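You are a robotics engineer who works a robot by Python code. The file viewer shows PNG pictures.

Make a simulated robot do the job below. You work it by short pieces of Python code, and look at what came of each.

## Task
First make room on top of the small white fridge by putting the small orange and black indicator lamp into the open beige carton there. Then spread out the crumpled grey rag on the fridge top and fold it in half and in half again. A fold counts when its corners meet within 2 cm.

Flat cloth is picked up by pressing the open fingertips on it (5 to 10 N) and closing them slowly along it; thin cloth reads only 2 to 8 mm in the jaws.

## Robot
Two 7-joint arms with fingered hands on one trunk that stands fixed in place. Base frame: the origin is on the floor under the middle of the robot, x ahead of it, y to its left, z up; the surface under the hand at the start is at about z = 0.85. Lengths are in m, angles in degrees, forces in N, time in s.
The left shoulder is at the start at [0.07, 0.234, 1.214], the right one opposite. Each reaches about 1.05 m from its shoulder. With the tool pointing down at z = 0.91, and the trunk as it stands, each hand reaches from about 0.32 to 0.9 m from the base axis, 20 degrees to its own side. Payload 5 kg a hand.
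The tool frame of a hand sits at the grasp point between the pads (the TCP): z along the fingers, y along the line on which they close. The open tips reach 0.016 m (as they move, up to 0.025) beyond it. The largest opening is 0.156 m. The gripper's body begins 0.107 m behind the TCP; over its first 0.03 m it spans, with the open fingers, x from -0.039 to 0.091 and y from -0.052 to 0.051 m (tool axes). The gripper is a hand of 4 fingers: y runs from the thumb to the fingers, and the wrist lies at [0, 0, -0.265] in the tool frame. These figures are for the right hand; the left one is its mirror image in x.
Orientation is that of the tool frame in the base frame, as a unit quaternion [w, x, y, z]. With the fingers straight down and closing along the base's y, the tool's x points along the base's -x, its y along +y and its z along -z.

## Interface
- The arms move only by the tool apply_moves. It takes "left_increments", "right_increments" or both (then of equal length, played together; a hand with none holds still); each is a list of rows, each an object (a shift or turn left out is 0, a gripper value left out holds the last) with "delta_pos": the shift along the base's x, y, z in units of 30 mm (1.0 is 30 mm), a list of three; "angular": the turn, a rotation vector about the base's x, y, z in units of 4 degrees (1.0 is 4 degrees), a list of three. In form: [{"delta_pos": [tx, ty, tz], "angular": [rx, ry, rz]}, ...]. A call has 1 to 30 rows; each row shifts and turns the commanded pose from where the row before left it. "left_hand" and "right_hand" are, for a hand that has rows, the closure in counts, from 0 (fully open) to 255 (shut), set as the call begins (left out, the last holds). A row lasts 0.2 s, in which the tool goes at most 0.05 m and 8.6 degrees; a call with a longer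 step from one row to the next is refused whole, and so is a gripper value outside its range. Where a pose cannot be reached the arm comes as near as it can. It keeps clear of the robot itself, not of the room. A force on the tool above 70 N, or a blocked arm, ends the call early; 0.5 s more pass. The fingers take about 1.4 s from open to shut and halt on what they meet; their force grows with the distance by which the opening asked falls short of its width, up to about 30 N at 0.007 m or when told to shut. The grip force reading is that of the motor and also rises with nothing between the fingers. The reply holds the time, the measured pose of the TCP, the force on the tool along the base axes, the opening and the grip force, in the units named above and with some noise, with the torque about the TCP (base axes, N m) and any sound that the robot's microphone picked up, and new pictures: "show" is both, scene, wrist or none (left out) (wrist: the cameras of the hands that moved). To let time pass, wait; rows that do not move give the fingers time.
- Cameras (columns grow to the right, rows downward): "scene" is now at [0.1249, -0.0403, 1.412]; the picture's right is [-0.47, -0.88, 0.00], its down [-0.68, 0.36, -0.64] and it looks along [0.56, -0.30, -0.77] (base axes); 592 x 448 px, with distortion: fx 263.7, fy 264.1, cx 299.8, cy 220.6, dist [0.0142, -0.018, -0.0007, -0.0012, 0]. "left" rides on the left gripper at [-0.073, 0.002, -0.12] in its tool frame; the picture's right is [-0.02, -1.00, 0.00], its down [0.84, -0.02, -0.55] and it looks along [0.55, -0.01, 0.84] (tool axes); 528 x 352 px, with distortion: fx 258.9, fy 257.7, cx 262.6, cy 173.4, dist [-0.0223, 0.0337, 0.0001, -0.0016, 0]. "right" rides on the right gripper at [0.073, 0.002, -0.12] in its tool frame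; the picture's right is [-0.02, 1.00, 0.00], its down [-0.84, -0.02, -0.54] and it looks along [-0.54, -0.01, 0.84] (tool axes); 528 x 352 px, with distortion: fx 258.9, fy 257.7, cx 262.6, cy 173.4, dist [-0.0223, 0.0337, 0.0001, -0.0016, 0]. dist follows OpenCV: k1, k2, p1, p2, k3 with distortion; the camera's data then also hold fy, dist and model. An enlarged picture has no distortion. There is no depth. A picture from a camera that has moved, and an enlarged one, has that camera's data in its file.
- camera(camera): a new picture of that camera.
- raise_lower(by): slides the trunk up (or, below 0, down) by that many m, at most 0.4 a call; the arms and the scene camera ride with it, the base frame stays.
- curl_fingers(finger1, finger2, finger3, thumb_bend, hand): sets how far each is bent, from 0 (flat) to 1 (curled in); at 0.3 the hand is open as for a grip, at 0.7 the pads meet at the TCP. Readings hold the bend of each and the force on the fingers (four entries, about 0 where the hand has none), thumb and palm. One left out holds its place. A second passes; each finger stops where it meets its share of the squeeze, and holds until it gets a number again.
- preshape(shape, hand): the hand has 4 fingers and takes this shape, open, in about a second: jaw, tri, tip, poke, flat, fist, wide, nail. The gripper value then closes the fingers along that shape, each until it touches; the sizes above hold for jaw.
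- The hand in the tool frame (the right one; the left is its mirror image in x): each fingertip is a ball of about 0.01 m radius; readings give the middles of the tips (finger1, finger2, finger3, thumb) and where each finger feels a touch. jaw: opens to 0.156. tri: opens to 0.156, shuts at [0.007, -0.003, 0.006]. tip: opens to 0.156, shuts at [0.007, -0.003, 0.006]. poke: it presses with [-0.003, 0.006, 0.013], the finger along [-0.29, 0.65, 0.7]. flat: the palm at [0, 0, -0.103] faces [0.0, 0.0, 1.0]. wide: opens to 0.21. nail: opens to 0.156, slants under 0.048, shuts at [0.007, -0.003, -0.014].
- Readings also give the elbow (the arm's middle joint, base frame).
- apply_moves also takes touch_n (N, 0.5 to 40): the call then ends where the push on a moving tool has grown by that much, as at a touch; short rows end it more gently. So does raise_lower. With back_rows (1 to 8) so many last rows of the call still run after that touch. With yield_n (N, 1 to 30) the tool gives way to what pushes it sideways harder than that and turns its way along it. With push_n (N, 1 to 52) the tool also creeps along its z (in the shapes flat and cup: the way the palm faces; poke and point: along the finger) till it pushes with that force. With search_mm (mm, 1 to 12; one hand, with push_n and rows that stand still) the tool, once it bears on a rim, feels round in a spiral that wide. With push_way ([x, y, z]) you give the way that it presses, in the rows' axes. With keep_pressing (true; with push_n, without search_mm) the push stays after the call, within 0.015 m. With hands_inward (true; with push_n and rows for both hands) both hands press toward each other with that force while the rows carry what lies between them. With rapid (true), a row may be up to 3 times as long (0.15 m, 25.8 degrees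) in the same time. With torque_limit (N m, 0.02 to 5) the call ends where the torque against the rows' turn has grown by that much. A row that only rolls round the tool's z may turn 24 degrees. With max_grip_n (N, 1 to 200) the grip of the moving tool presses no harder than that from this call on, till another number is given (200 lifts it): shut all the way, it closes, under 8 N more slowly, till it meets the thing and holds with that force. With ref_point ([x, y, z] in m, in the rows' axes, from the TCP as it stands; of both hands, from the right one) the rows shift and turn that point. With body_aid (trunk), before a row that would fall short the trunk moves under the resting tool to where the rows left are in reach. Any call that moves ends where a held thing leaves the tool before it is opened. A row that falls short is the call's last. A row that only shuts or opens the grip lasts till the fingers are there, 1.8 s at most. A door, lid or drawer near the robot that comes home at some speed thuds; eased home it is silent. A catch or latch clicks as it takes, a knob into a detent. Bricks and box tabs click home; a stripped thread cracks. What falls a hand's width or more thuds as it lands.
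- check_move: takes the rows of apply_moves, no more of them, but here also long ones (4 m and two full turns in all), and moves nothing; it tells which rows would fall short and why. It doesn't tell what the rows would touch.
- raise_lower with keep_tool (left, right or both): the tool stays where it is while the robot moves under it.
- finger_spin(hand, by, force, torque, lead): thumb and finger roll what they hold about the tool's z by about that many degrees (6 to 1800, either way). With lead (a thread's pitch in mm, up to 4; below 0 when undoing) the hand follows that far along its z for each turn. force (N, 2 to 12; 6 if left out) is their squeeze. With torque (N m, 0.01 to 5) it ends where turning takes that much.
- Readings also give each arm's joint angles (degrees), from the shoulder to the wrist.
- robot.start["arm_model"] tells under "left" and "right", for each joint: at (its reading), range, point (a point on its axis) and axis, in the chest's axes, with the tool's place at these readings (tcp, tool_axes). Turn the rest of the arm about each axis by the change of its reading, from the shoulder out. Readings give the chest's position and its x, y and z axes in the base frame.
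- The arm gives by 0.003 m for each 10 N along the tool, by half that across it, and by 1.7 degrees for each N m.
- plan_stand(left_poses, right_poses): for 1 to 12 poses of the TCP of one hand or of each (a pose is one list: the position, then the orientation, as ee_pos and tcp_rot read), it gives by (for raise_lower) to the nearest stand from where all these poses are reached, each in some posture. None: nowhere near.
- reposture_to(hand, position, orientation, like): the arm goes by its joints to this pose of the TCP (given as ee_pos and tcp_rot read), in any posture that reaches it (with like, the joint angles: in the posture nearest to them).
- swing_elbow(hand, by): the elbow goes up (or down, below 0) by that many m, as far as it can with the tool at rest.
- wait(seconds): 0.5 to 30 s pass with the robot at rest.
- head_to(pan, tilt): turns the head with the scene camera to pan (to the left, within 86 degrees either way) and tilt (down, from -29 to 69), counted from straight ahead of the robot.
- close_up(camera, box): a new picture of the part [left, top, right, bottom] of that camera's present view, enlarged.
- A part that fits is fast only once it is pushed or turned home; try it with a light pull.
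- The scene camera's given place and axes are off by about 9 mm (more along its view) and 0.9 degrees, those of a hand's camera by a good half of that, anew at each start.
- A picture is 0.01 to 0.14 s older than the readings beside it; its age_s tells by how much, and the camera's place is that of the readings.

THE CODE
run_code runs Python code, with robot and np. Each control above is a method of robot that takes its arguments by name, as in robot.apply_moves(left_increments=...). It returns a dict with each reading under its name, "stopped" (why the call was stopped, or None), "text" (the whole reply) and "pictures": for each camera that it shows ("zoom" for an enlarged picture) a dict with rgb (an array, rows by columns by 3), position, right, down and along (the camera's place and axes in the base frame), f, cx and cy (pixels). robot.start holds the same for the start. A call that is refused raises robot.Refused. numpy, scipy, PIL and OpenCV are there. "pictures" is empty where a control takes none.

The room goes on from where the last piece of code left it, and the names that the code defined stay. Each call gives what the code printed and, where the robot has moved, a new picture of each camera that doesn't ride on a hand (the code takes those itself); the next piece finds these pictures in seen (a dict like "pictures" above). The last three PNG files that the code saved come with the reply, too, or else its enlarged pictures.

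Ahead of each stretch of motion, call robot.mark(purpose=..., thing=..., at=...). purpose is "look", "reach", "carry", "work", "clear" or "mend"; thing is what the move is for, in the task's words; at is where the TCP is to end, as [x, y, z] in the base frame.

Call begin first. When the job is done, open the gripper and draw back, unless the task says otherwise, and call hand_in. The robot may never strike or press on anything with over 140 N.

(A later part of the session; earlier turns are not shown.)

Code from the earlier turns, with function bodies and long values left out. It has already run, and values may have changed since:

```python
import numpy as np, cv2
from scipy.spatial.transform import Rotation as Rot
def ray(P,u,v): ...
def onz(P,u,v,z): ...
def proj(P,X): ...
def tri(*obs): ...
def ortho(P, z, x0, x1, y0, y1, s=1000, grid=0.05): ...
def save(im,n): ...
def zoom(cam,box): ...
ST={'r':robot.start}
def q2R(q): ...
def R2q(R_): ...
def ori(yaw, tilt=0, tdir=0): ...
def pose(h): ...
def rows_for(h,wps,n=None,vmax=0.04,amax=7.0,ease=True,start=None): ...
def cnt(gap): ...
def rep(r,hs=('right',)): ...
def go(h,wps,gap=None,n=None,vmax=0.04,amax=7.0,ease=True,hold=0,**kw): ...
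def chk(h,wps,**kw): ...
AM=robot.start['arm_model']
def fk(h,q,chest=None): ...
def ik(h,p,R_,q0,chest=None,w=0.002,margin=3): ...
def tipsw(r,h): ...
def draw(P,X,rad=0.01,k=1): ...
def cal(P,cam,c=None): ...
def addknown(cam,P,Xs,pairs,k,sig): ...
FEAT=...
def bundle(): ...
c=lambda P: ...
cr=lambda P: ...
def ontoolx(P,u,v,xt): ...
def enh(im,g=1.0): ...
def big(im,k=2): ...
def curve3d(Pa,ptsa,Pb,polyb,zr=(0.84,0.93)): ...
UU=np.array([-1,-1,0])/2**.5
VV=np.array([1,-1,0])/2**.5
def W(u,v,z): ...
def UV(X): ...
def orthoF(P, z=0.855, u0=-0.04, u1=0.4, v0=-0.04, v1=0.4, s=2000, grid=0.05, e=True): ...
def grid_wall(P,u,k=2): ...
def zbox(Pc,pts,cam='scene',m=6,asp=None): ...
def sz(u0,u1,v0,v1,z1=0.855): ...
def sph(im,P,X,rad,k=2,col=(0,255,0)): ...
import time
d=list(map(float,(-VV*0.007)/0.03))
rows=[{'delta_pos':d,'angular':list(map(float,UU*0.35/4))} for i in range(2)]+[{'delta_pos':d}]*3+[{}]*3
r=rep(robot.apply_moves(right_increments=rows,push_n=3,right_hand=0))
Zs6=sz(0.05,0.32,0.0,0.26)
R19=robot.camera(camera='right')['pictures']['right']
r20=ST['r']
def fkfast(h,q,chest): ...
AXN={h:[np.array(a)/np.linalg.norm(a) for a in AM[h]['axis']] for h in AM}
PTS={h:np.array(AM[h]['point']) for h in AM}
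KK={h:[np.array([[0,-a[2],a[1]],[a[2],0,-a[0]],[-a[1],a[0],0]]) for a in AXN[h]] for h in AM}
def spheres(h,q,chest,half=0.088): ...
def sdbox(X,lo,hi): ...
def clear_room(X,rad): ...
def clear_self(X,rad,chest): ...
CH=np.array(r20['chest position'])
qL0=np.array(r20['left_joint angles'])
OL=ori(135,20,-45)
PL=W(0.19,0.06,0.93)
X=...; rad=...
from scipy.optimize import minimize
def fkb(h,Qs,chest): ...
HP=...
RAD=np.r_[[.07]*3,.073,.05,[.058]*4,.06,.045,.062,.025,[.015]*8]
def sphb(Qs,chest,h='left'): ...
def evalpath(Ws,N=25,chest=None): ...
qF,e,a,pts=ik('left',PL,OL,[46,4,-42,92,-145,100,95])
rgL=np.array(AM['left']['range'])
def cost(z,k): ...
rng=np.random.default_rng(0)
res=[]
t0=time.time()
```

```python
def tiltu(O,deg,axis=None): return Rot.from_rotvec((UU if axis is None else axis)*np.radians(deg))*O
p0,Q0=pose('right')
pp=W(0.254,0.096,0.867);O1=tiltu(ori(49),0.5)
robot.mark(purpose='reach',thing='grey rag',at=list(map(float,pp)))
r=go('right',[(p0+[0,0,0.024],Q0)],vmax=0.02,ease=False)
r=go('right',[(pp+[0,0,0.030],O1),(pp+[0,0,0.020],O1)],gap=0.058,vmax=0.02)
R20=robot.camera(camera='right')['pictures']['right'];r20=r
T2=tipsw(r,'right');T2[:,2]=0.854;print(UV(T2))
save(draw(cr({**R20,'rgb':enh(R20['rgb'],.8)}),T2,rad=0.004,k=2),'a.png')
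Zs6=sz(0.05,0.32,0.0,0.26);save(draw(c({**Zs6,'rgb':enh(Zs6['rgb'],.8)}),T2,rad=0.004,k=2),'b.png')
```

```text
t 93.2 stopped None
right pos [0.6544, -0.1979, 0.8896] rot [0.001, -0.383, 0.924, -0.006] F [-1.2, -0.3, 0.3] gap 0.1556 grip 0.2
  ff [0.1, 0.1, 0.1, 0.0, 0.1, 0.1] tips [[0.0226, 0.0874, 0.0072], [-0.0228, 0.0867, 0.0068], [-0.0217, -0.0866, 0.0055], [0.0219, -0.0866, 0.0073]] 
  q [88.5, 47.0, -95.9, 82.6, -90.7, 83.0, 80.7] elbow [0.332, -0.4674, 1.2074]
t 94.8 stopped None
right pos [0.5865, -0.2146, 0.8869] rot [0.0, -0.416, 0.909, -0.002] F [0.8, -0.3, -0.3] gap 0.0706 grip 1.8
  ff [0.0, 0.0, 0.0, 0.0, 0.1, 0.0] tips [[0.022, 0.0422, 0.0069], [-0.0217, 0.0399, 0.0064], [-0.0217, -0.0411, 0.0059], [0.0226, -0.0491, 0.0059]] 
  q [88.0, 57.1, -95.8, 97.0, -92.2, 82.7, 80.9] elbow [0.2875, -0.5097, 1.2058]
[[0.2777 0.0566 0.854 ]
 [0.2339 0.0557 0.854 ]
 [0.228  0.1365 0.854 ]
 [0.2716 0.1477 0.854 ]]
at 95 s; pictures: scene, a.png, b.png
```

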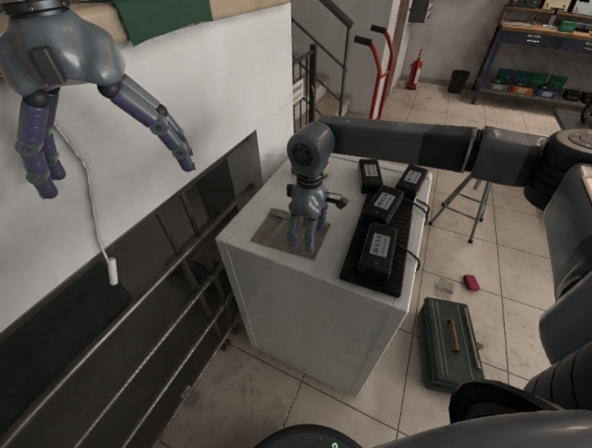

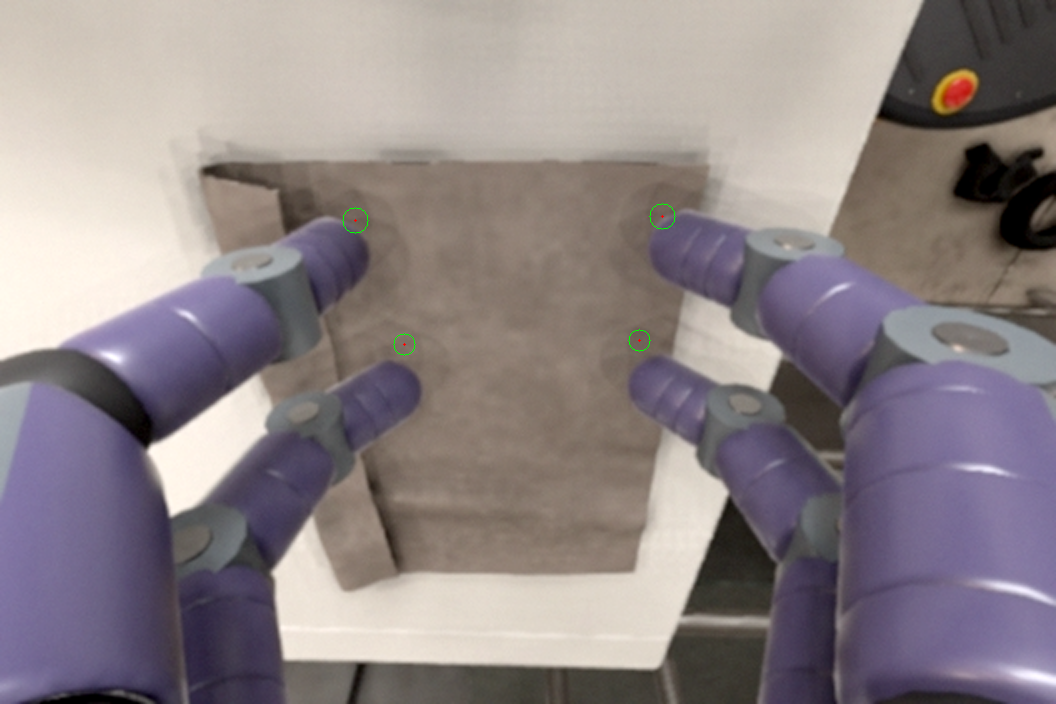

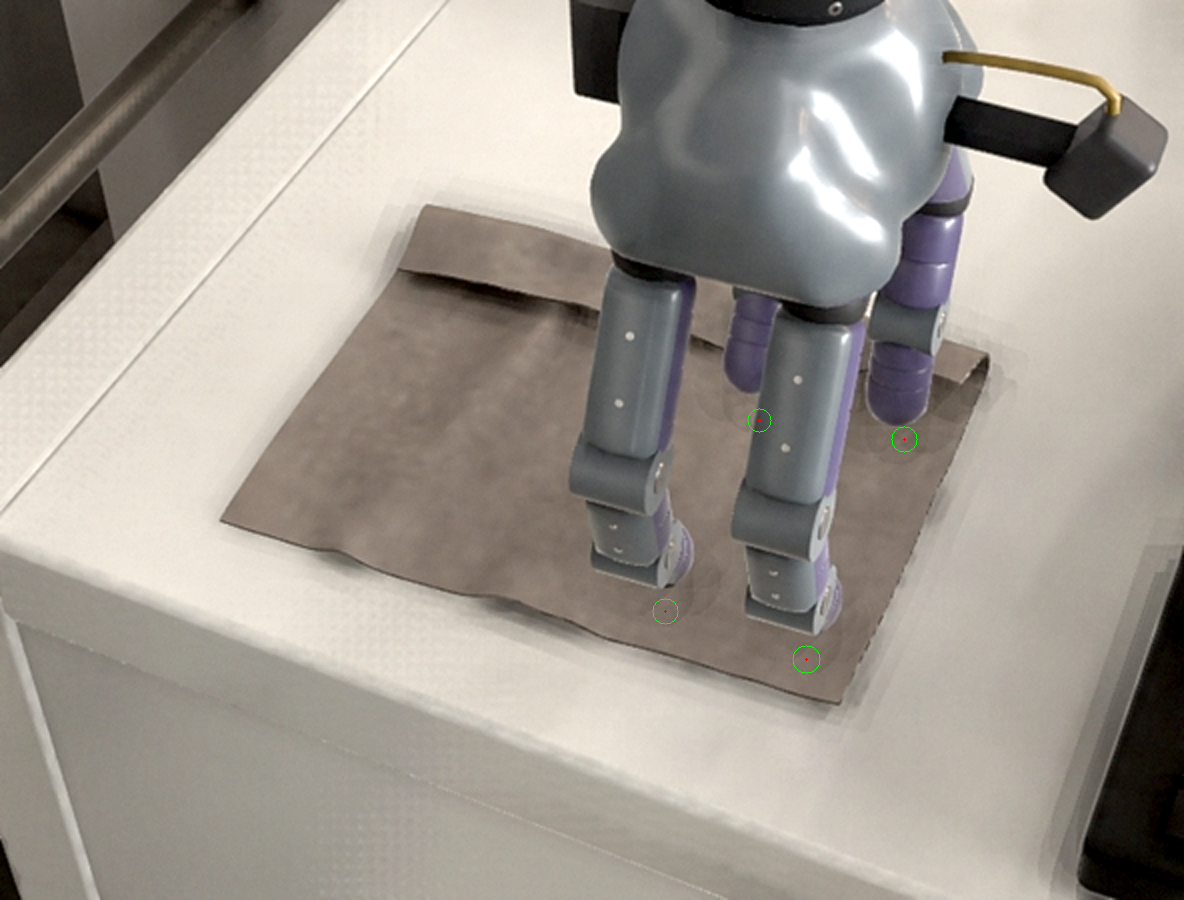

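```python
robot.mark(purpose='work',thing='grey rag',at=list(map(float,pp+VV*0.048)))
r=go('right',[(W(0.254,0.097,0.864),O1)],vmax=0.008,touch_n=2,max_grip_n=200)
print(UV(tipsw(r,'right')),np.array(r['right_ft_torque'])@UU)
Zs6=sz(0.05,0.32,0.0,0.26);save(big(enh(Zs6['rgb'],.8)),'c.png')
dv_=Rot.from_euler('z',4,degrees=True).apply(VV)
d=list(map(float,(dv_*0.0096)/0.03))
r=rep(robot.apply_moves(right_increments=[{'delta_pos':d}]*5+[{}]*2,push_n=3,right_hand=0))
print(r['right_bend'],r.get('right_mean force'),np.array(r['right_ft_torque'])@UU)
Zs6=sz(0.05,0.32,0.0,0.26);save(big(enh(Zs6['rgb'],.8)),'a.png')
R19=robot.camera(camera='right')['pictures']['right'];save(big(enh(R19['rgb'],.8)),'b.png')
```

```text
t 96.7 stopped stopped in row 5 (right hand): the force on the tool changed by as much as was asked; the commanded pose now lies on the row's line, as far along as the tool got
right pos [0.5851, -0.2145, 0.869] rot [0.004, -0.417, 0.909, -0.004] F [0.3, 0.2, 0.9] gap 0.0583 grip 0.1
  ff [0.1, 0.0, 0.1, 0.1, 0.1, 0.0] tips [[0.0212, 0.0381, 0.0056], [-0.0222, 0.0382, 0.005], [-0.022, -0.0396, 0.0072], [0.0212, -0.0391, 0.006]] 
  q [86.6, 57.0, -96.3, 97.2, -93.5, 80.9, 81.3] elbow [0.2888, -0.5127, 1.2018]
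[[0.2775 0.0597 0.8629]
 [0.2343 0.0563 0.8637]
 [0.2286 0.1339 0.8623]
 [0.2718 0.1367 0.8633]] -0.049497474683058325
t 98.2 stopped None
right pos [0.621, -0.244, 0.8662] rot [0.003, -0.417, 0.909, -0.005] F [0.2, 0.7, 3.0] gap 0.1558 grip 0.1
  ff [0.5, 0.8, 0.1, 0.0, 0.1, 0.0] tips [[0.0222, 0.089, 0.0057], [-0.0219, 0.0881, 0.0054], [-0.022, -0.0882, 0.0059], [0.0216, -0.0876, 0.0062]] 
  q [85.9, 56.0, -95.6, 89.8, -92.9, 80.7, 74.9] elbow [0.2923, -0.5091, 1.1971]
[0.3, 0.3, 0.3, 0.3] [0.04, 0.27, 1.83] -0.014142135623730949
at 98 s; pictures: scene, c.png, a.png, b.png
```

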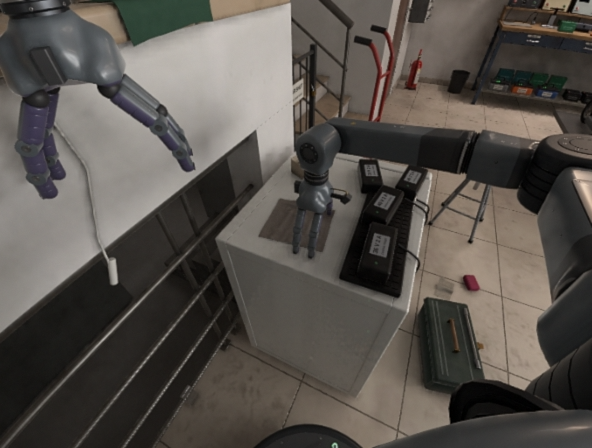

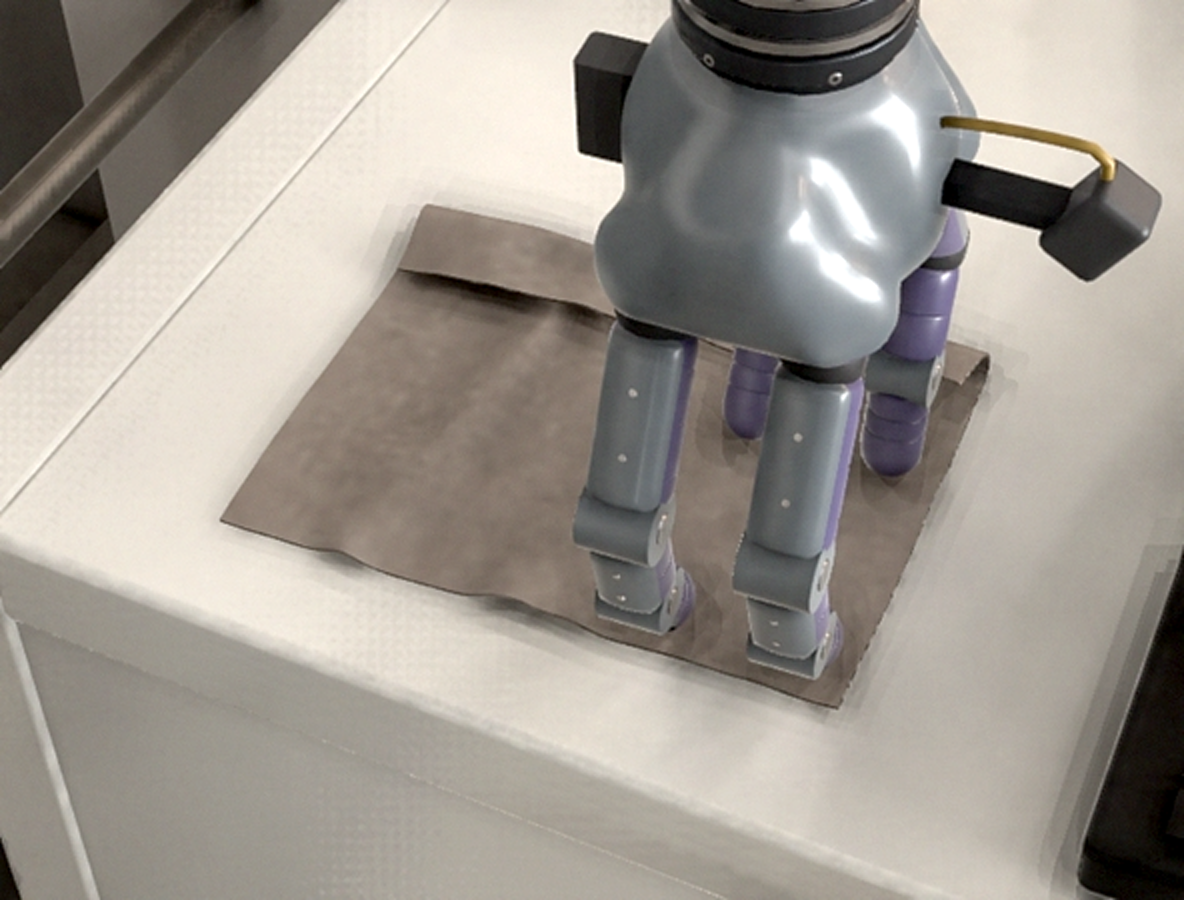

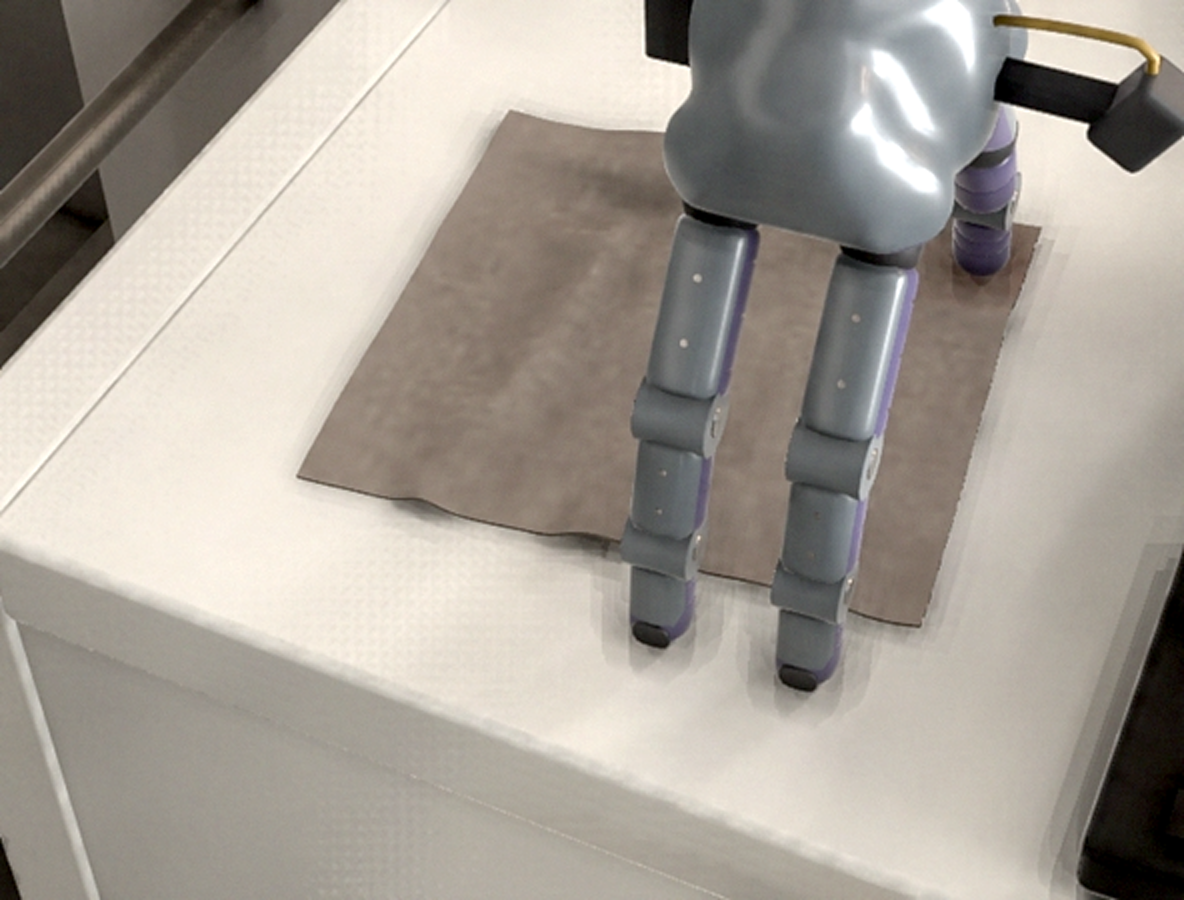

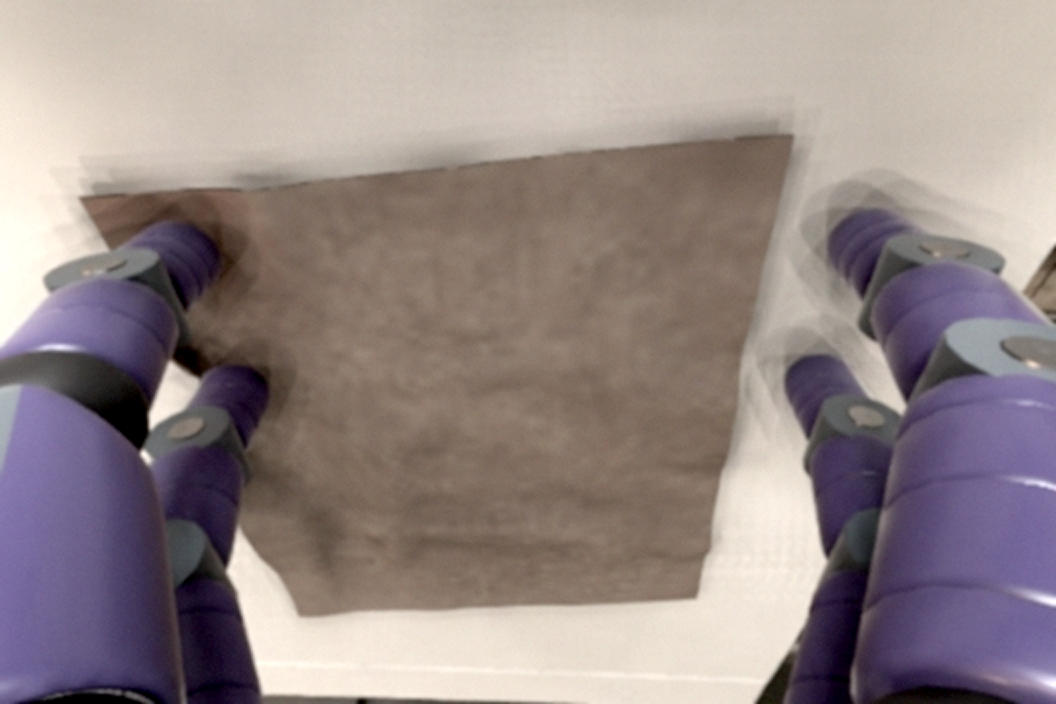

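```python
sc=dict(C=(298,476),D=(922,626),A=(1041,227),B=(511,111));hc=dict(C=(697,598),D=(793,135),A=(80,198),B=(301,616))
for n in sc:
    X,e=tri((c(Zs6),sc[n][0]/2-.25,sc[n][1]/2-.25),(cr(R19),hc[n][0]/2-.25,hc[n][1]/2-.25));print(n,UV(X),e,UV(onz(c(Zs6),sc[n][0]/2-.25,sc[n][1]/2-.25,0.853)),UV(onz(cr(R19),hc[n][0]/2-.25,hc[n][1]/2-.25,0.853)))
    FEAT['flat'+n]=[('scene',Zs6,sc[n][0]/2-.25,sc[n][1]/2-.25,1.5),('right',R19,hc[n][0]/2-.25,hc[n][1]/2-.25,1.0)]
bundle()
K={n:UV(tri((c(Zs6),sc[n][0]/2-.25,sc[n][1]/2-.25),(cr(R19),hc[n][0]/2-.25,hc[n][1]/2-.25))[0]) for n in sc}
for n in K: print(n,K[n])
for a,b in ('CD','DA','BA','CB','CA','BD'): d=K[b]-K[a];print(a,b,round(np.linalg.norm(d[:2]),4),round(np.degrees(np.arctan2(d[1],d[0])),1))
```

```text
C [0.1089 0.0584 0.8515] [0.0002, 0.0002] [0.1096 0.0575 0.853 ] [0.1118 0.0594 0.853 ]
D [0.3037 0.0817 0.8536] [0.0004, 0.0004] [0.3031 0.0822 0.853 ] [0.3041 0.0815 0.853 ]
A [0.2792 0.2548 0.8553] [0.001, 0.001] [0.2775 0.2581 0.853 ] [0.2794 0.2561 0.853 ]
B [0.0881 0.2368 0.8537] [0.0004, 0.0004] [0.0874 0.2381 0.853 ] [0.0873 0.2369 0.853 ]
scene [-0.0053  0.0032 -0.0086] [ 0.4139 -0.079   0.1746]
right [-0.0002 -0.0028  0.0012] [0.1197 0.2677 0.0018]
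left [-0.  0.  0.] [-0. -0. -0.]
stem [ 0.6617 -0.2699  0.8635]
orange [ 0.6633 -0.3303  0.877 ]
ragA [ 0.6104 -0.048   0.8539]
ragB [ 0.7955 -0.0909  0.8789]
fc [0.6964 0.0339 0.8488]
led36 [ 0.4165 -0.3172  0.9222]
led48 [ 0.5666 -0.4133  0.9228]
led36b [ 0.7278 -0.5024  0.9019]
cart [ 0.8334 -0.3254  0.9132]
win [ 1.0021 -0.1818  1.0113]
flatC [ 0.6604 -0.0856  0.8512]
flatD [ 0.5392 -0.24    0.8532]
flatA [ 0.6796 -0.3454  0.8541]
flatB [ 0.8009 -0.1969  0.8537]
[-1.1  0.6 -1.1  0.7 -0.1  0.3 -0.1 -0.9  0.3  0.3  0.8  0.  -0.   0.   0.  -0.  -0.  -0.  -0.3 -1.1 -0.8 -1.6  0.5  0.4  0.5  0.5  0.3 -0.  -0.1  2.2 -0.3
 -0.5 -0.7 -0.4  0.3  0.3 -0.3 -0.3 -0.3  0.1 -0.4  0.5  0.3 -0.  -0.1  0.3 -0.8  0.7  0.1  0.1 -0.3 -0.2  0.3 -0.3 -0.2 -0.2  0.1 -0.2  0.4  0.4 -0.2  0.2
 -0.1  0.   0.  -0.1  0.2  0.1  0.1  0.1  0.4  0.3  0.4  0.9 -1.2 -0.7  0.1  0.4  0.7 -1.  -0.2 -0.7 -0.  -0.4 -0.  -0.1  0.  -0.1  0.1  0.   0.   0.1  0.5
  0.7 -0.1  0.4 -0.   0.1 -0.1  0. ]
C [0.1092 0.0581 0.8512]
D [0.304  0.0816 0.8532]
A [0.2791 0.2553 0.8546]
B [0.0886 0.2362 0.8537]
C D 0.1962 6.9
D A 0.1754 98.1
B A 0.1915 5.7
C B 0.1793 96.6
C A 0.2603 49.2
B D 0.2651 -35.7
at 98 s; pictures: none, as the robot has not moved
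```

```python
def frame(K):
    e1=(K['D']-K['C']+K['A']-K['B'])[:2];e2=(K['B']-K['C']+K['A']-K['D'])[:2]
    th=(np.arctan2(e1[1],e1[0])+np.arctan2(e2[1],e2[0])-np.pi/2)/2
    return np.mean([K[n][:2] for n in 'ABCD'],0),th
cen,th=frame(K);E1=np.cos(th)*UU+np.sin(th)*VV;E2=-np.sin(th)*UU+np.cos(th)*VV;yaw1=45+np.degrees(th);print(cen,yaw1)
far=W(*((K['A']+K['B'])/2)[:2],0);near=W(*((K['C']+K['D'])/2)[:2],0)
pp=far-E2*0.018+[0,0,0.868];O1=ori(yaw1)
p0,Q0=pose('right')
robot.mark(purpose='reach',thing='grey rag',at=list(map(float,pp)))
r=go('right',[(p0+[0,0,0.02],Q0)],vmax=0.02,ease=False)
r=go('right',[((p0+pp)/2+[0,0,0.07],O1),(pp+[0,0,0.045],O1)],gap=0.026,vmax=0.02,hold=2)
R21=robot.camera(camera='right')['pictures']['right'];r21=r
T2=tipsw(r,'right');T2[:,2]=0.853;print(UV(T2))
save(draw(cr({**R21,'rgb':enh(R21['rgb'],.8)}),T2,rad=0.004,k=2),'a.png')
Zs7=sz(0.06,0.33,0.03,0.28);save(draw(c({**Zs7,'rgb':enh(Zs7['rgb'],.8)}),T2,rad=0.004,k=2),'b.png')
save(orthoF(c(Zs7),0.853,0.06,0.34,0.03,0.29,s=3000,grid=0.02),'c.png')
```

```text
[0.1952 0.1578] 51.828618144982876
t 99.0 stopped None
right pos [0.6204, -0.2464, 0.8836] rot [0.004, -0.417, 0.909, -0.005] F [-0.5, 0.2, 0.6] gap 0.1558 grip 0.1
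  ff [0.0, 0.0, 0.1, 0.0, 0.0, 0.0] tips [[0.0222, 0.089, 0.0057], [-0.0219, 0.0881, 0.0054], [-0.022, -0.0882, 0.0059], [0.0216, -0.0876, 0.0062]] 
  q [87.1, 56.5, -94.7, 90.4, -92.3, 82.5, 74.9] elbow [0.2912, -0.5082, 1.2045]
t 101.7 stopped None
right pos [0.7279, -0.2591, 0.9143] rot [0.0, -0.434, 0.901, 0.0] F [-0.5, 0.5, -0.6] gap 0.0248 grip 0.2
  ff [0.1, 0.0, 0.0, 0.0, 0.1, 0.0] tips [[0.0222, 0.0155, 0.0038], [-0.0227, 0.016, 0.0037], [-0.0223, -0.0157, 0.0044], [0.0221, -0.0195, 0.0051]] 
  q [87.8, 43.0, -91.8, 64.9, -89.9, 86.3, 60.4] elbow [0.3509, -0.4477, 1.2062]
[[0.2079 0.2156 0.853 ]
 [0.1634 0.2101 0.853 ]
 [0.1602 0.2416 0.853 ]
 [0.2039 0.2504 0.853 ]]
at 102 s; pictures: scene, a.png, b.png, c.png
```

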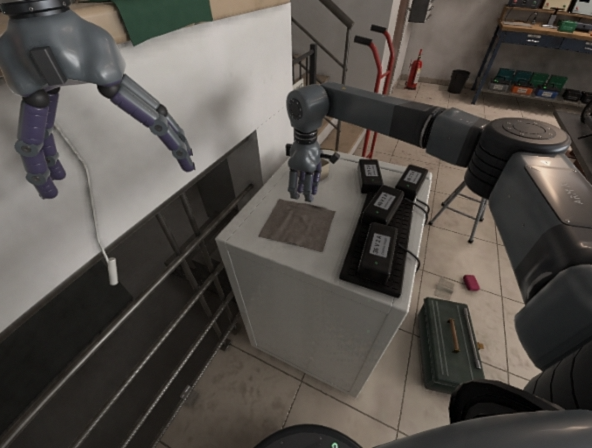

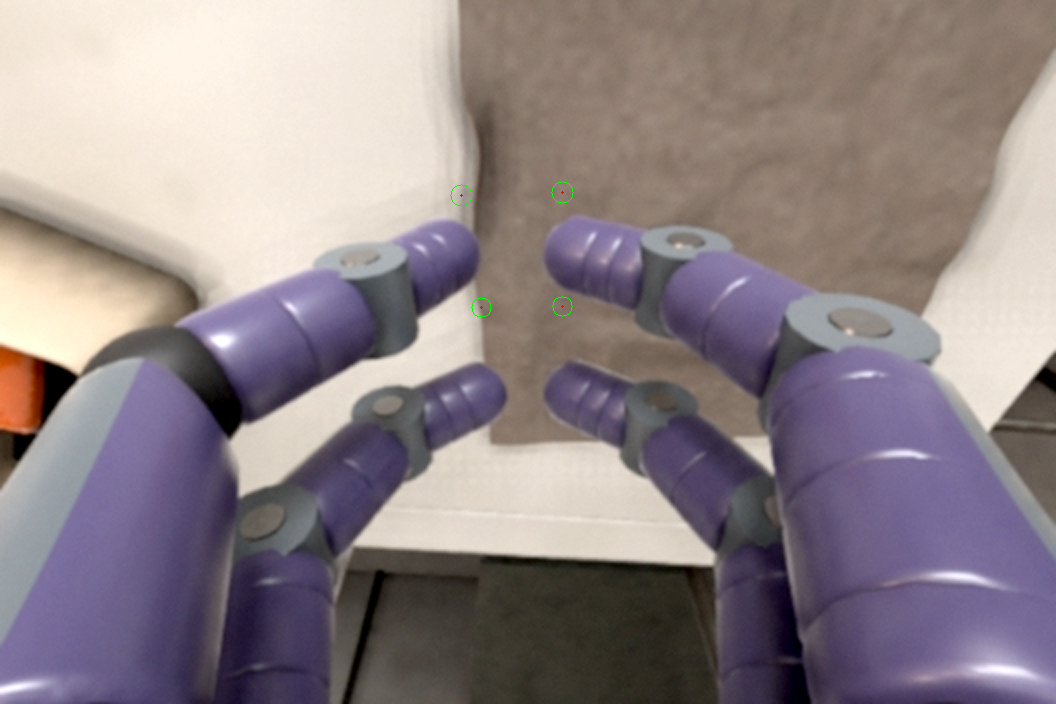

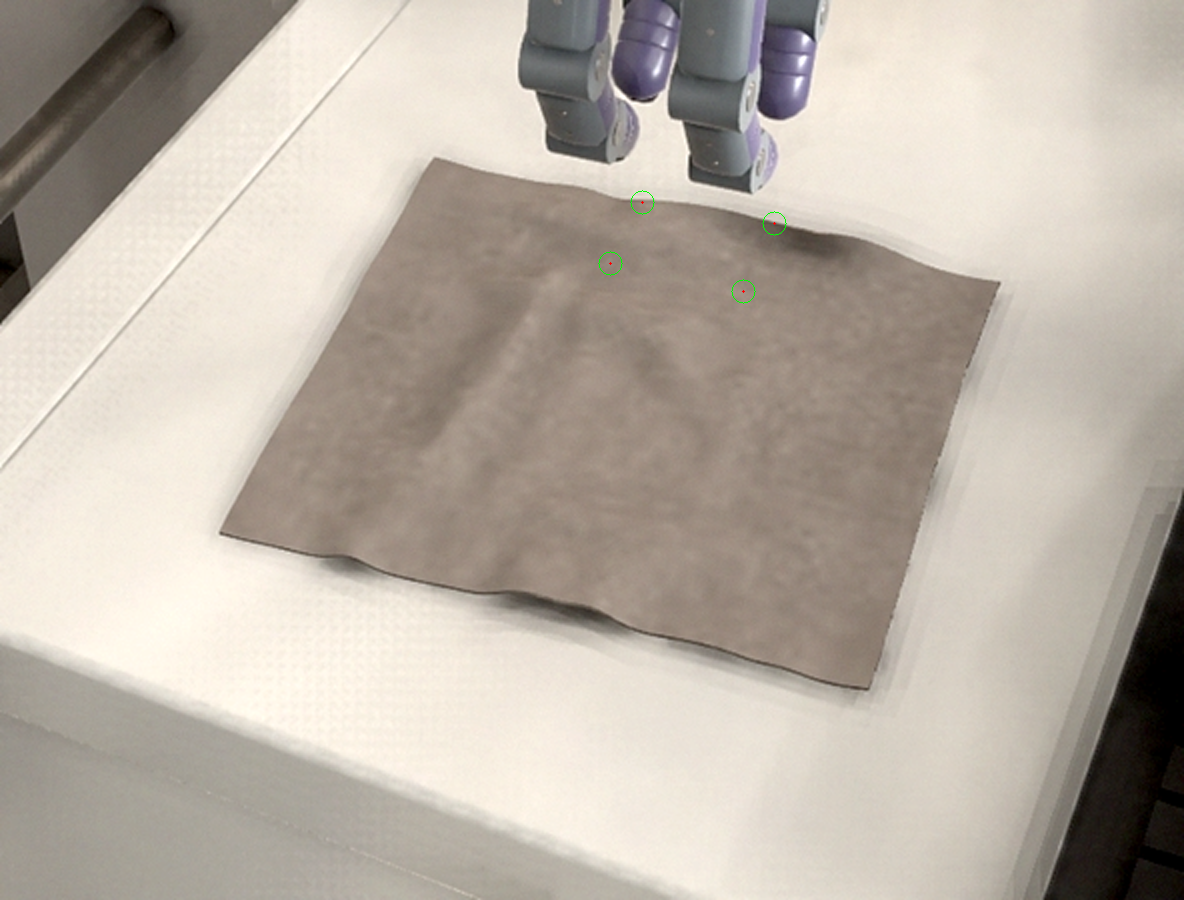

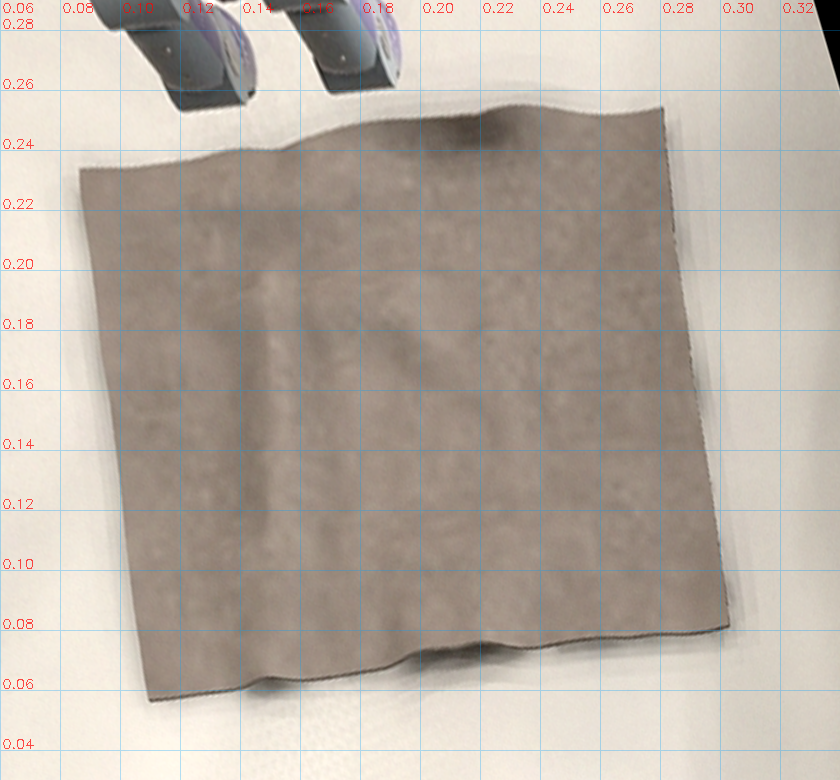

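```python
pp=far-E2*0.018+[0,0,0.868]
r=go('right',[(pp+[0,0,0.016],O1)],vmax=0.012,hold=2)
R21=robot.camera(camera='right')['pictures']['right'];r21=r
T2=tipsw(r,'right');T2[:,2]=0.853;print(UV(T2),(T2-far)@E2)
save(draw(cr({**R21,'rgb':enh(R21['rgb'],.8)}),T2,rad=0.004,k=2),'a.png')
```

```text
t 103.2 stopped None
right pos [0.7251, -0.2597, 0.8827] rot [0.0, -0.438, 0.899, 0.001] F [0.5, 0.7, 0.4] gap 0.0263 grip 0.0
  ff [0.1, 0.0, 0.0, 0.0, 0.0, 0.1] tips [[0.0217, 0.023, 0.0063], [-0.022, 0.0227, 0.0056], [-0.0222, -0.0228, 0.006], [0.0223, -0.0231, 0.0052]] 
  q [85.5, 43.0, -92.3, 64.8, -90.6, 83.8, 59.9] elbow [0.3504, -0.4472, 1.1925]
[[0.2109 0.2068 0.853 ]
 [0.1674 0.2018 0.853 ]
 [0.1617 0.2469 0.853 ]
 [0.2059 0.2526 0.853 ]] [-0.0419 -0.0417  0.0038  0.0042]
at 103 s; pictures: scene, a.png
```

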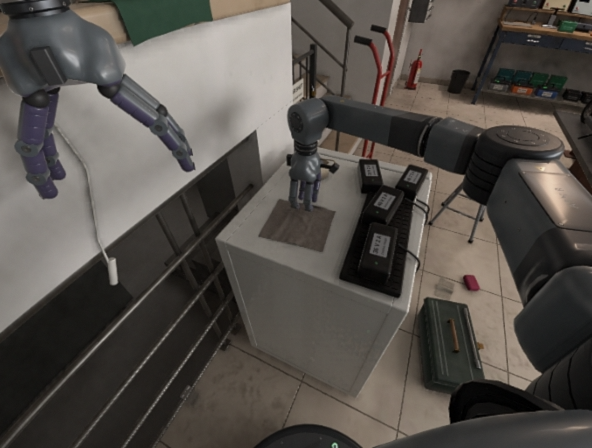

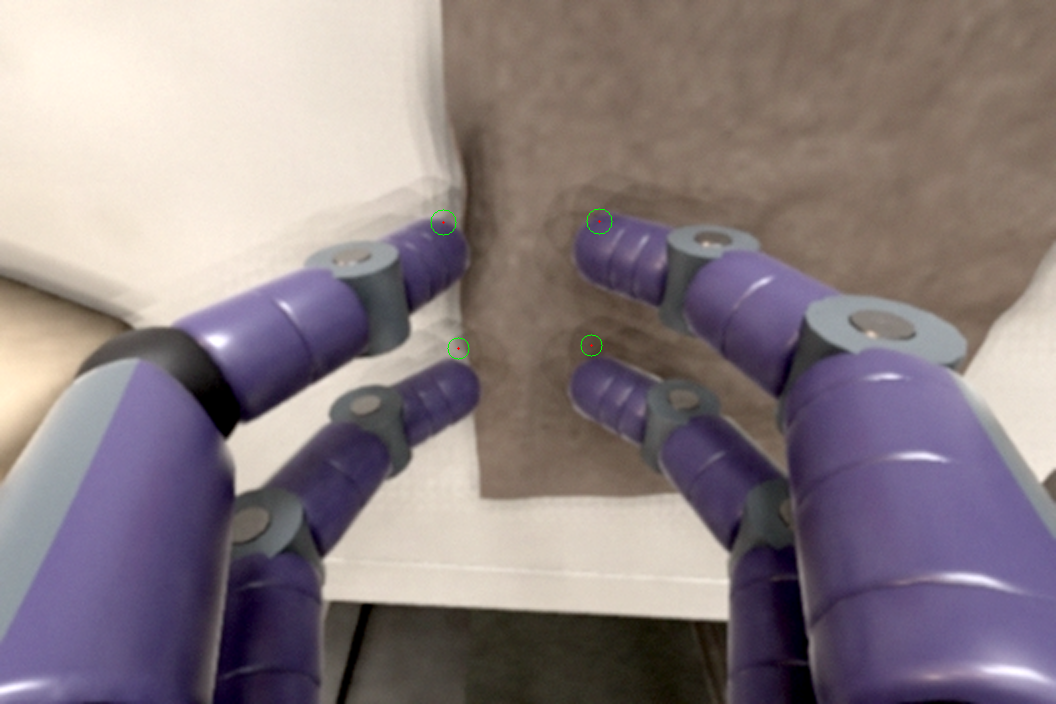

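```python
robot.mark(purpose='work',thing='grey rag',at=list(map(float,pp)))
r=go('right',[(pp+E2*0.0005+[0,0,-0.004],O1)],vmax=0.007,touch_n=2.5)
r=rep(robot.apply_moves(right_increments=[{}]*2,push_n=6))
r=rep(robot.apply_moves(right_increments=[{}]*7,push_n=6,right_hand=255,max_grip_n=7.5))
print(r.get('right_mean force'),r.get('right_touch'))
Zr5=zoom('right',[170,60,360,260]);save(big(enh(Zr5['rgb'],.8)),'a.png')
Zs8=sz(0.06,0.33,0.03,0.28);save(big(enh(Zs8['rgb'],.8)),'b.png')
```

```text
t 104.9 stopped stopped in row 5 (right hand): the force on the tool changed by as much as was asked; the commanded pose now lies on the row's line, as far along as the tool got
right pos [0.7263, -0.2598, 0.8681] rot [0.001, -0.438, 0.899, 0.002] F [0.5, -1.4, 0.9] gap 0.0266 grip 0.1
  ff [0.1, 0.0, 0.0, 0.0, 0.1, 0.0] tips [[0.0212, 0.0222, 0.0066], [-0.0212, 0.0218, 0.0059], [-0.0222, -0.0228, 0.006], [0.0223, -0.0231, 0.0052]] 
  q [84.4, 42.5, -92.5, 63.8, -90.8, 82.6, 59.5] elbow [0.3501, -0.4475, 1.1889]
t 105.5 stopped None
right pos [0.7265, -0.2597, 0.8677] rot [0.001, -0.438, 0.899, 0.002] F [-1.2, -0.4, 5.7] gap 0.0269 grip 0.2
  ff [0.0, 0.0, 1.6, 0.1, 0.0, 0.0] tips [[0.0212, 0.0222, 0.0066], [-0.0221, 0.0235, 0.0054], [-0.0222, -0.0228, 0.006], [0.0223, -0.0231, 0.0052]] 
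  q [84.3, 42.4, -92.4, 63.6, -90.8, 82.5, 59.4] elbow [0.3509, -0.445, 1.1866]
t 107.4 stopped None
right pos [0.7262, -0.2593, 0.8686] rot [0.0, -0.438, 0.899, 0.0] F [0.3, 0.4, 5.9] gap 0.0 grip 7.2
  ff [0.1, 0.0, 0.1, 0.0, 0.1, 0.0] tips [[0.0222, 0.0115, 0.0077], [-0.0219, 0.0112, 0.0074], [-0.0219, -0.0079, 0.0063], [0.0226, -0.0073, 0.007]] 
  q [84.4, 42.3, -92.5, 63.7, -91.0, 82.7, 59.6] elbow [0.3509, -0.445, 1.1866]
[-0.31, 0.1, 6.29] None
at 107 s; pictures: scene, a.png, b.png
```

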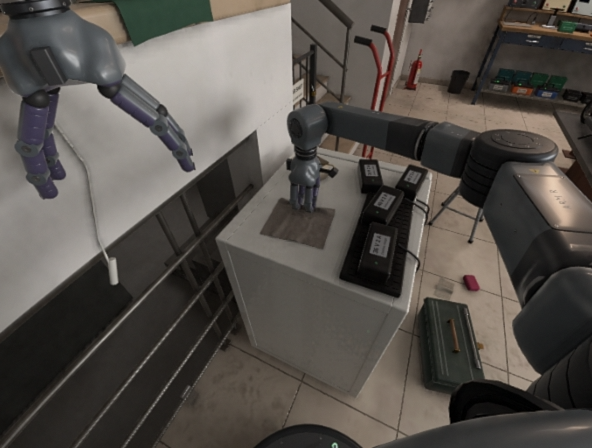

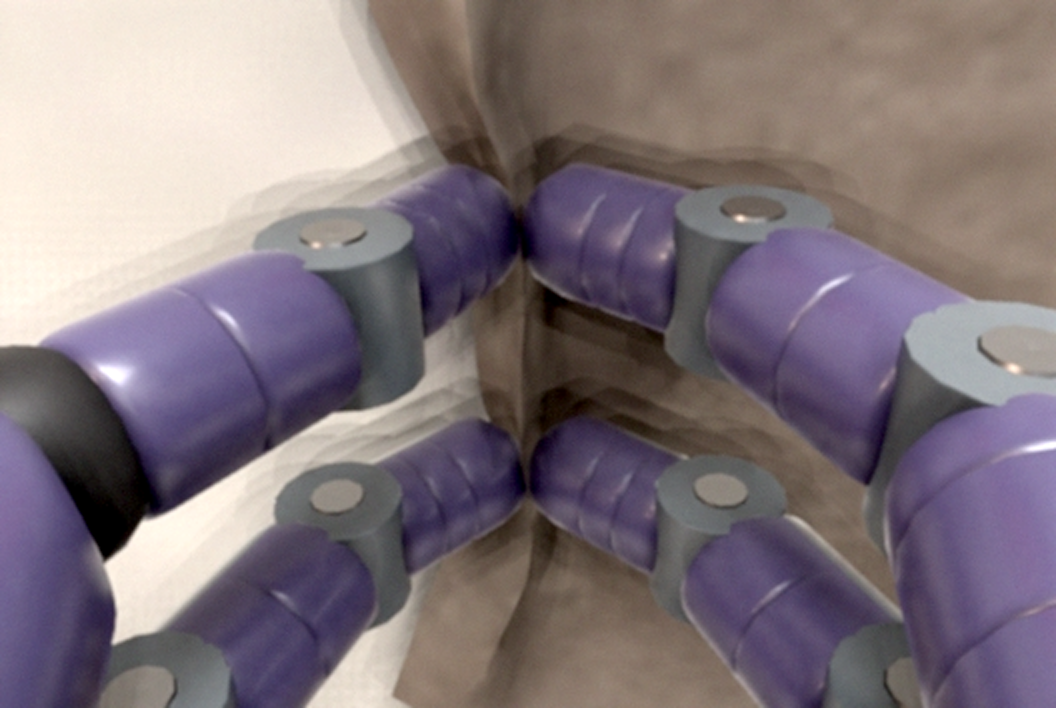

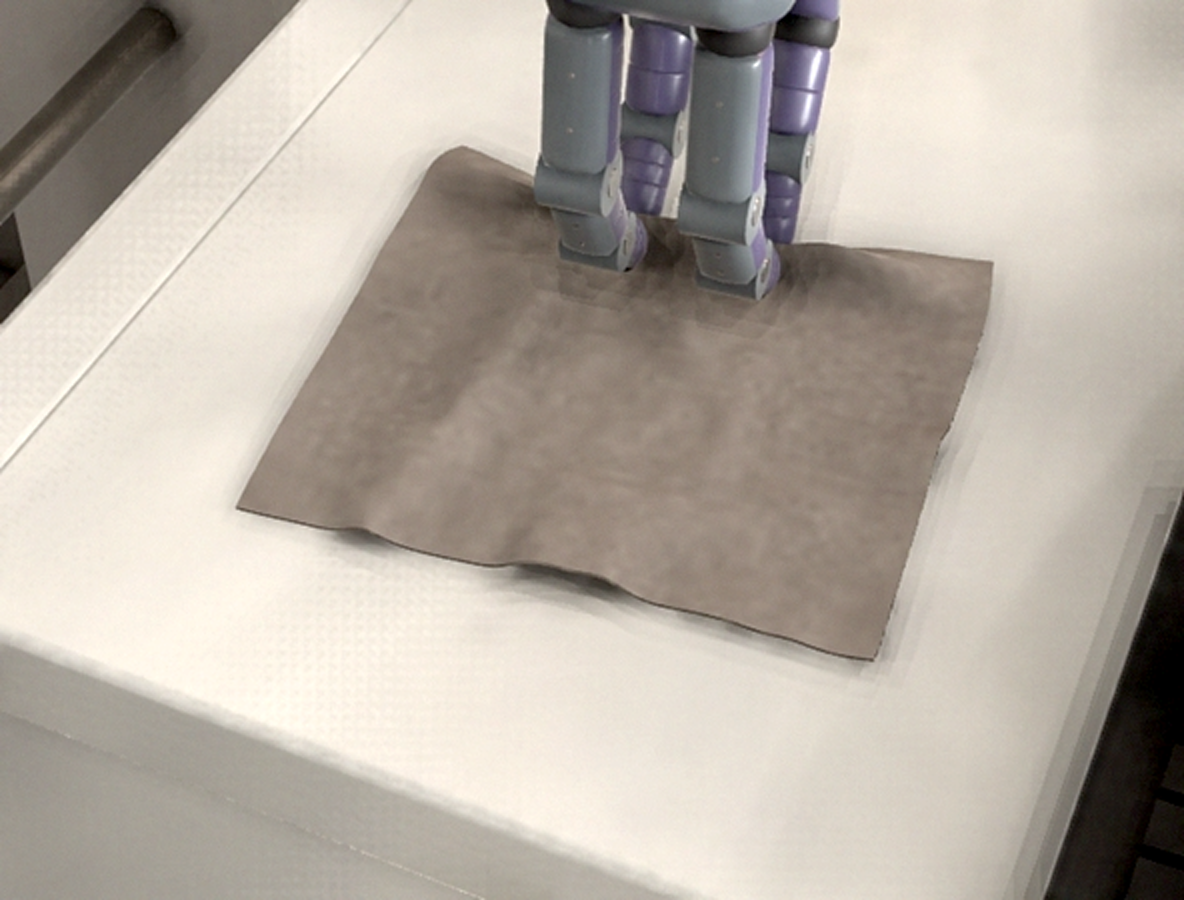

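```python
pP,_=pose('right')
Cn=onz(c(Zs8),236/2,508/2,0.853);Dn=onz(c(Zs8),875/2,659/2,0.853);print(UV(Cn),UV(Dn),((pP-(Cn+Dn)/2)@E2),((pP-(Cn+Dn)/2)@E1))
robot.mark(purpose='work',thing='grey rag',at=list(map(float,(Cn+Dn)/2+E2*0.02+[0,0,0.025])))
r=go('right',[(pP-E2*0.006+[0,0,0.022],O1)],vmax=0.007,max_grip_n=20,right_hand=255)
Zr5=zoom('right',[170,60,360,260]);save(big(enh(Zr5['rgb'],.8)),'a.png')
Zs8=sz(0.06,0.33,0.03,0.28);save(big(enh(Zs8['rgb'],.8)),'b.png')
```

```text
[0.1094 0.0664 0.853 ] [0.3013 0.0916 0.853 ] 0.14977187460266903 -0.002045657651188156
t 108.8 stopped None
right pos [0.7212, -0.256, 0.8859] rot [0.0, -0.438, 0.899, 0.0] F [-0.3, 0.7, -0.7] gap 0.0 grip 19.7
  ff [0.0, 0.0, 0.0, 0.1, 0.0, 0.1] tips [[0.0228, 0.0095, 0.0068], [-0.0216, 0.0108, 0.0067], [-0.0219, -0.0079, 0.0063], [0.0224, -0.0061, 0.0071]] 
  q [85.7, 43.4, -92.0, 66.0, -91.0, 84.2, 60.7] elbow [0.3472, -0.4526, 1.1976]
at 109 s; pictures: scene, a.png, b.png
```

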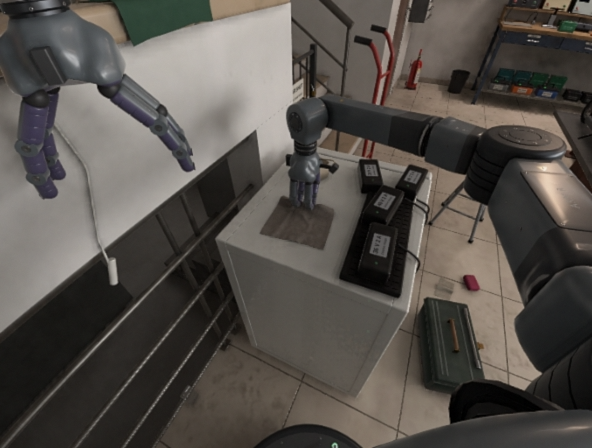

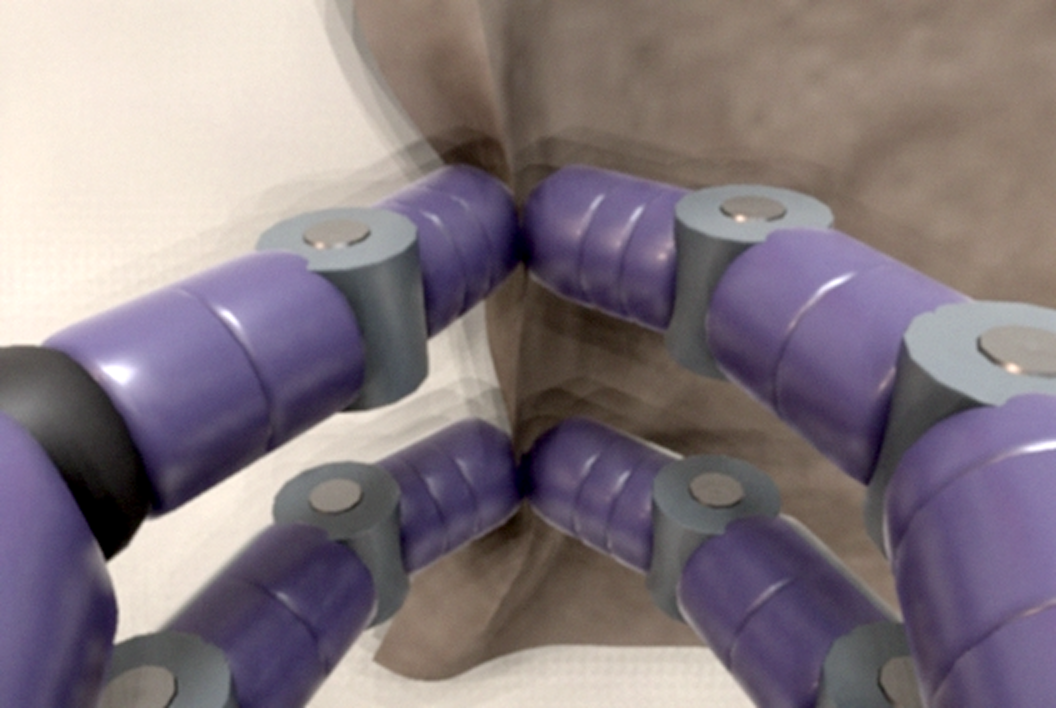

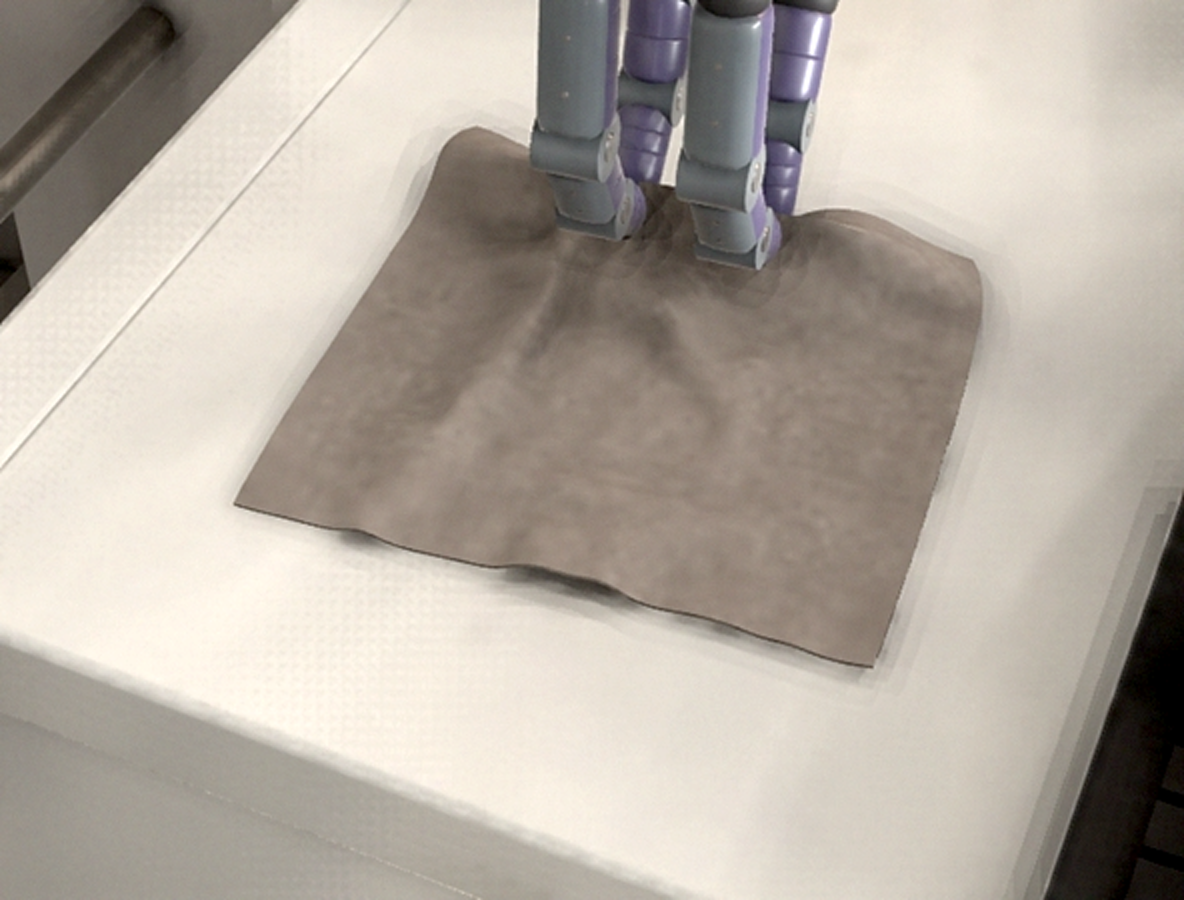

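```python
N0=(Cn+Dn)/2;N0[2]=0.85;lat0=float((pP-N0)@E1)
hd2=np.degrees(np.arctan2(E2[1],E2[0]))
def fp(s,h,lean,lat=0.0):
    O=ori(yaw1,lean,hd2);return (N0+E2*s+E1*(lat0+lat)+[0,0,h]-O.apply([0,0,0.007]),O)
wps=[fp(0.122,0.048,6),fp(0.092,0.060,14),fp(0.062,0.054,22)]
t=chk('right',wps+[fp(0.024,0.018,30)])
if 'short' not in t['text']:
    r=go('right',wps,vmax=0.012,amax=3,hold=1)
    R22=robot.camera(camera='right')['pictures']['right'];save(big(enh(R22['rgb'],.8)),'a.png')
    Zs8=sz(0.06,0.33,0.03,0.28);save(big(enh(Zs8['rgb'],.8)),'b.png')
```

```text
6 every row is in reach
right fingertips at the last pose, as now bent (base frame): [[0.607, -0.194, 0.864], [0.634, -0.159, 0.864], [0.647, -0.169, 0.873], [0.619, -0.203, 0.872]]
t 111.4 stopped None
right pos [0.6556, -0.2042, 0.911] rot [0.082, -0.427, 0.884, -0.173] F [0.0, 0.3, -0.4] gap 0.0 grip 20.2
  ff [0.0, 0.1, 0.0, 0.1, 0.0, 0.0] tips [[0.0216, 0.0094, 0.0064], [-0.0216, 0.0108, 0.0067], [-0.0219, -0.0079, 0.0063], [0.0224, -0.0061, 0.0071]] 
  q [91.6, 48.9, -96.3, 97.8, -111.7, 84.3, 89.5] elbow [0.3268, -0.4777, 1.2207]
at 112 s; pictures: scene, a.png, b.png
```

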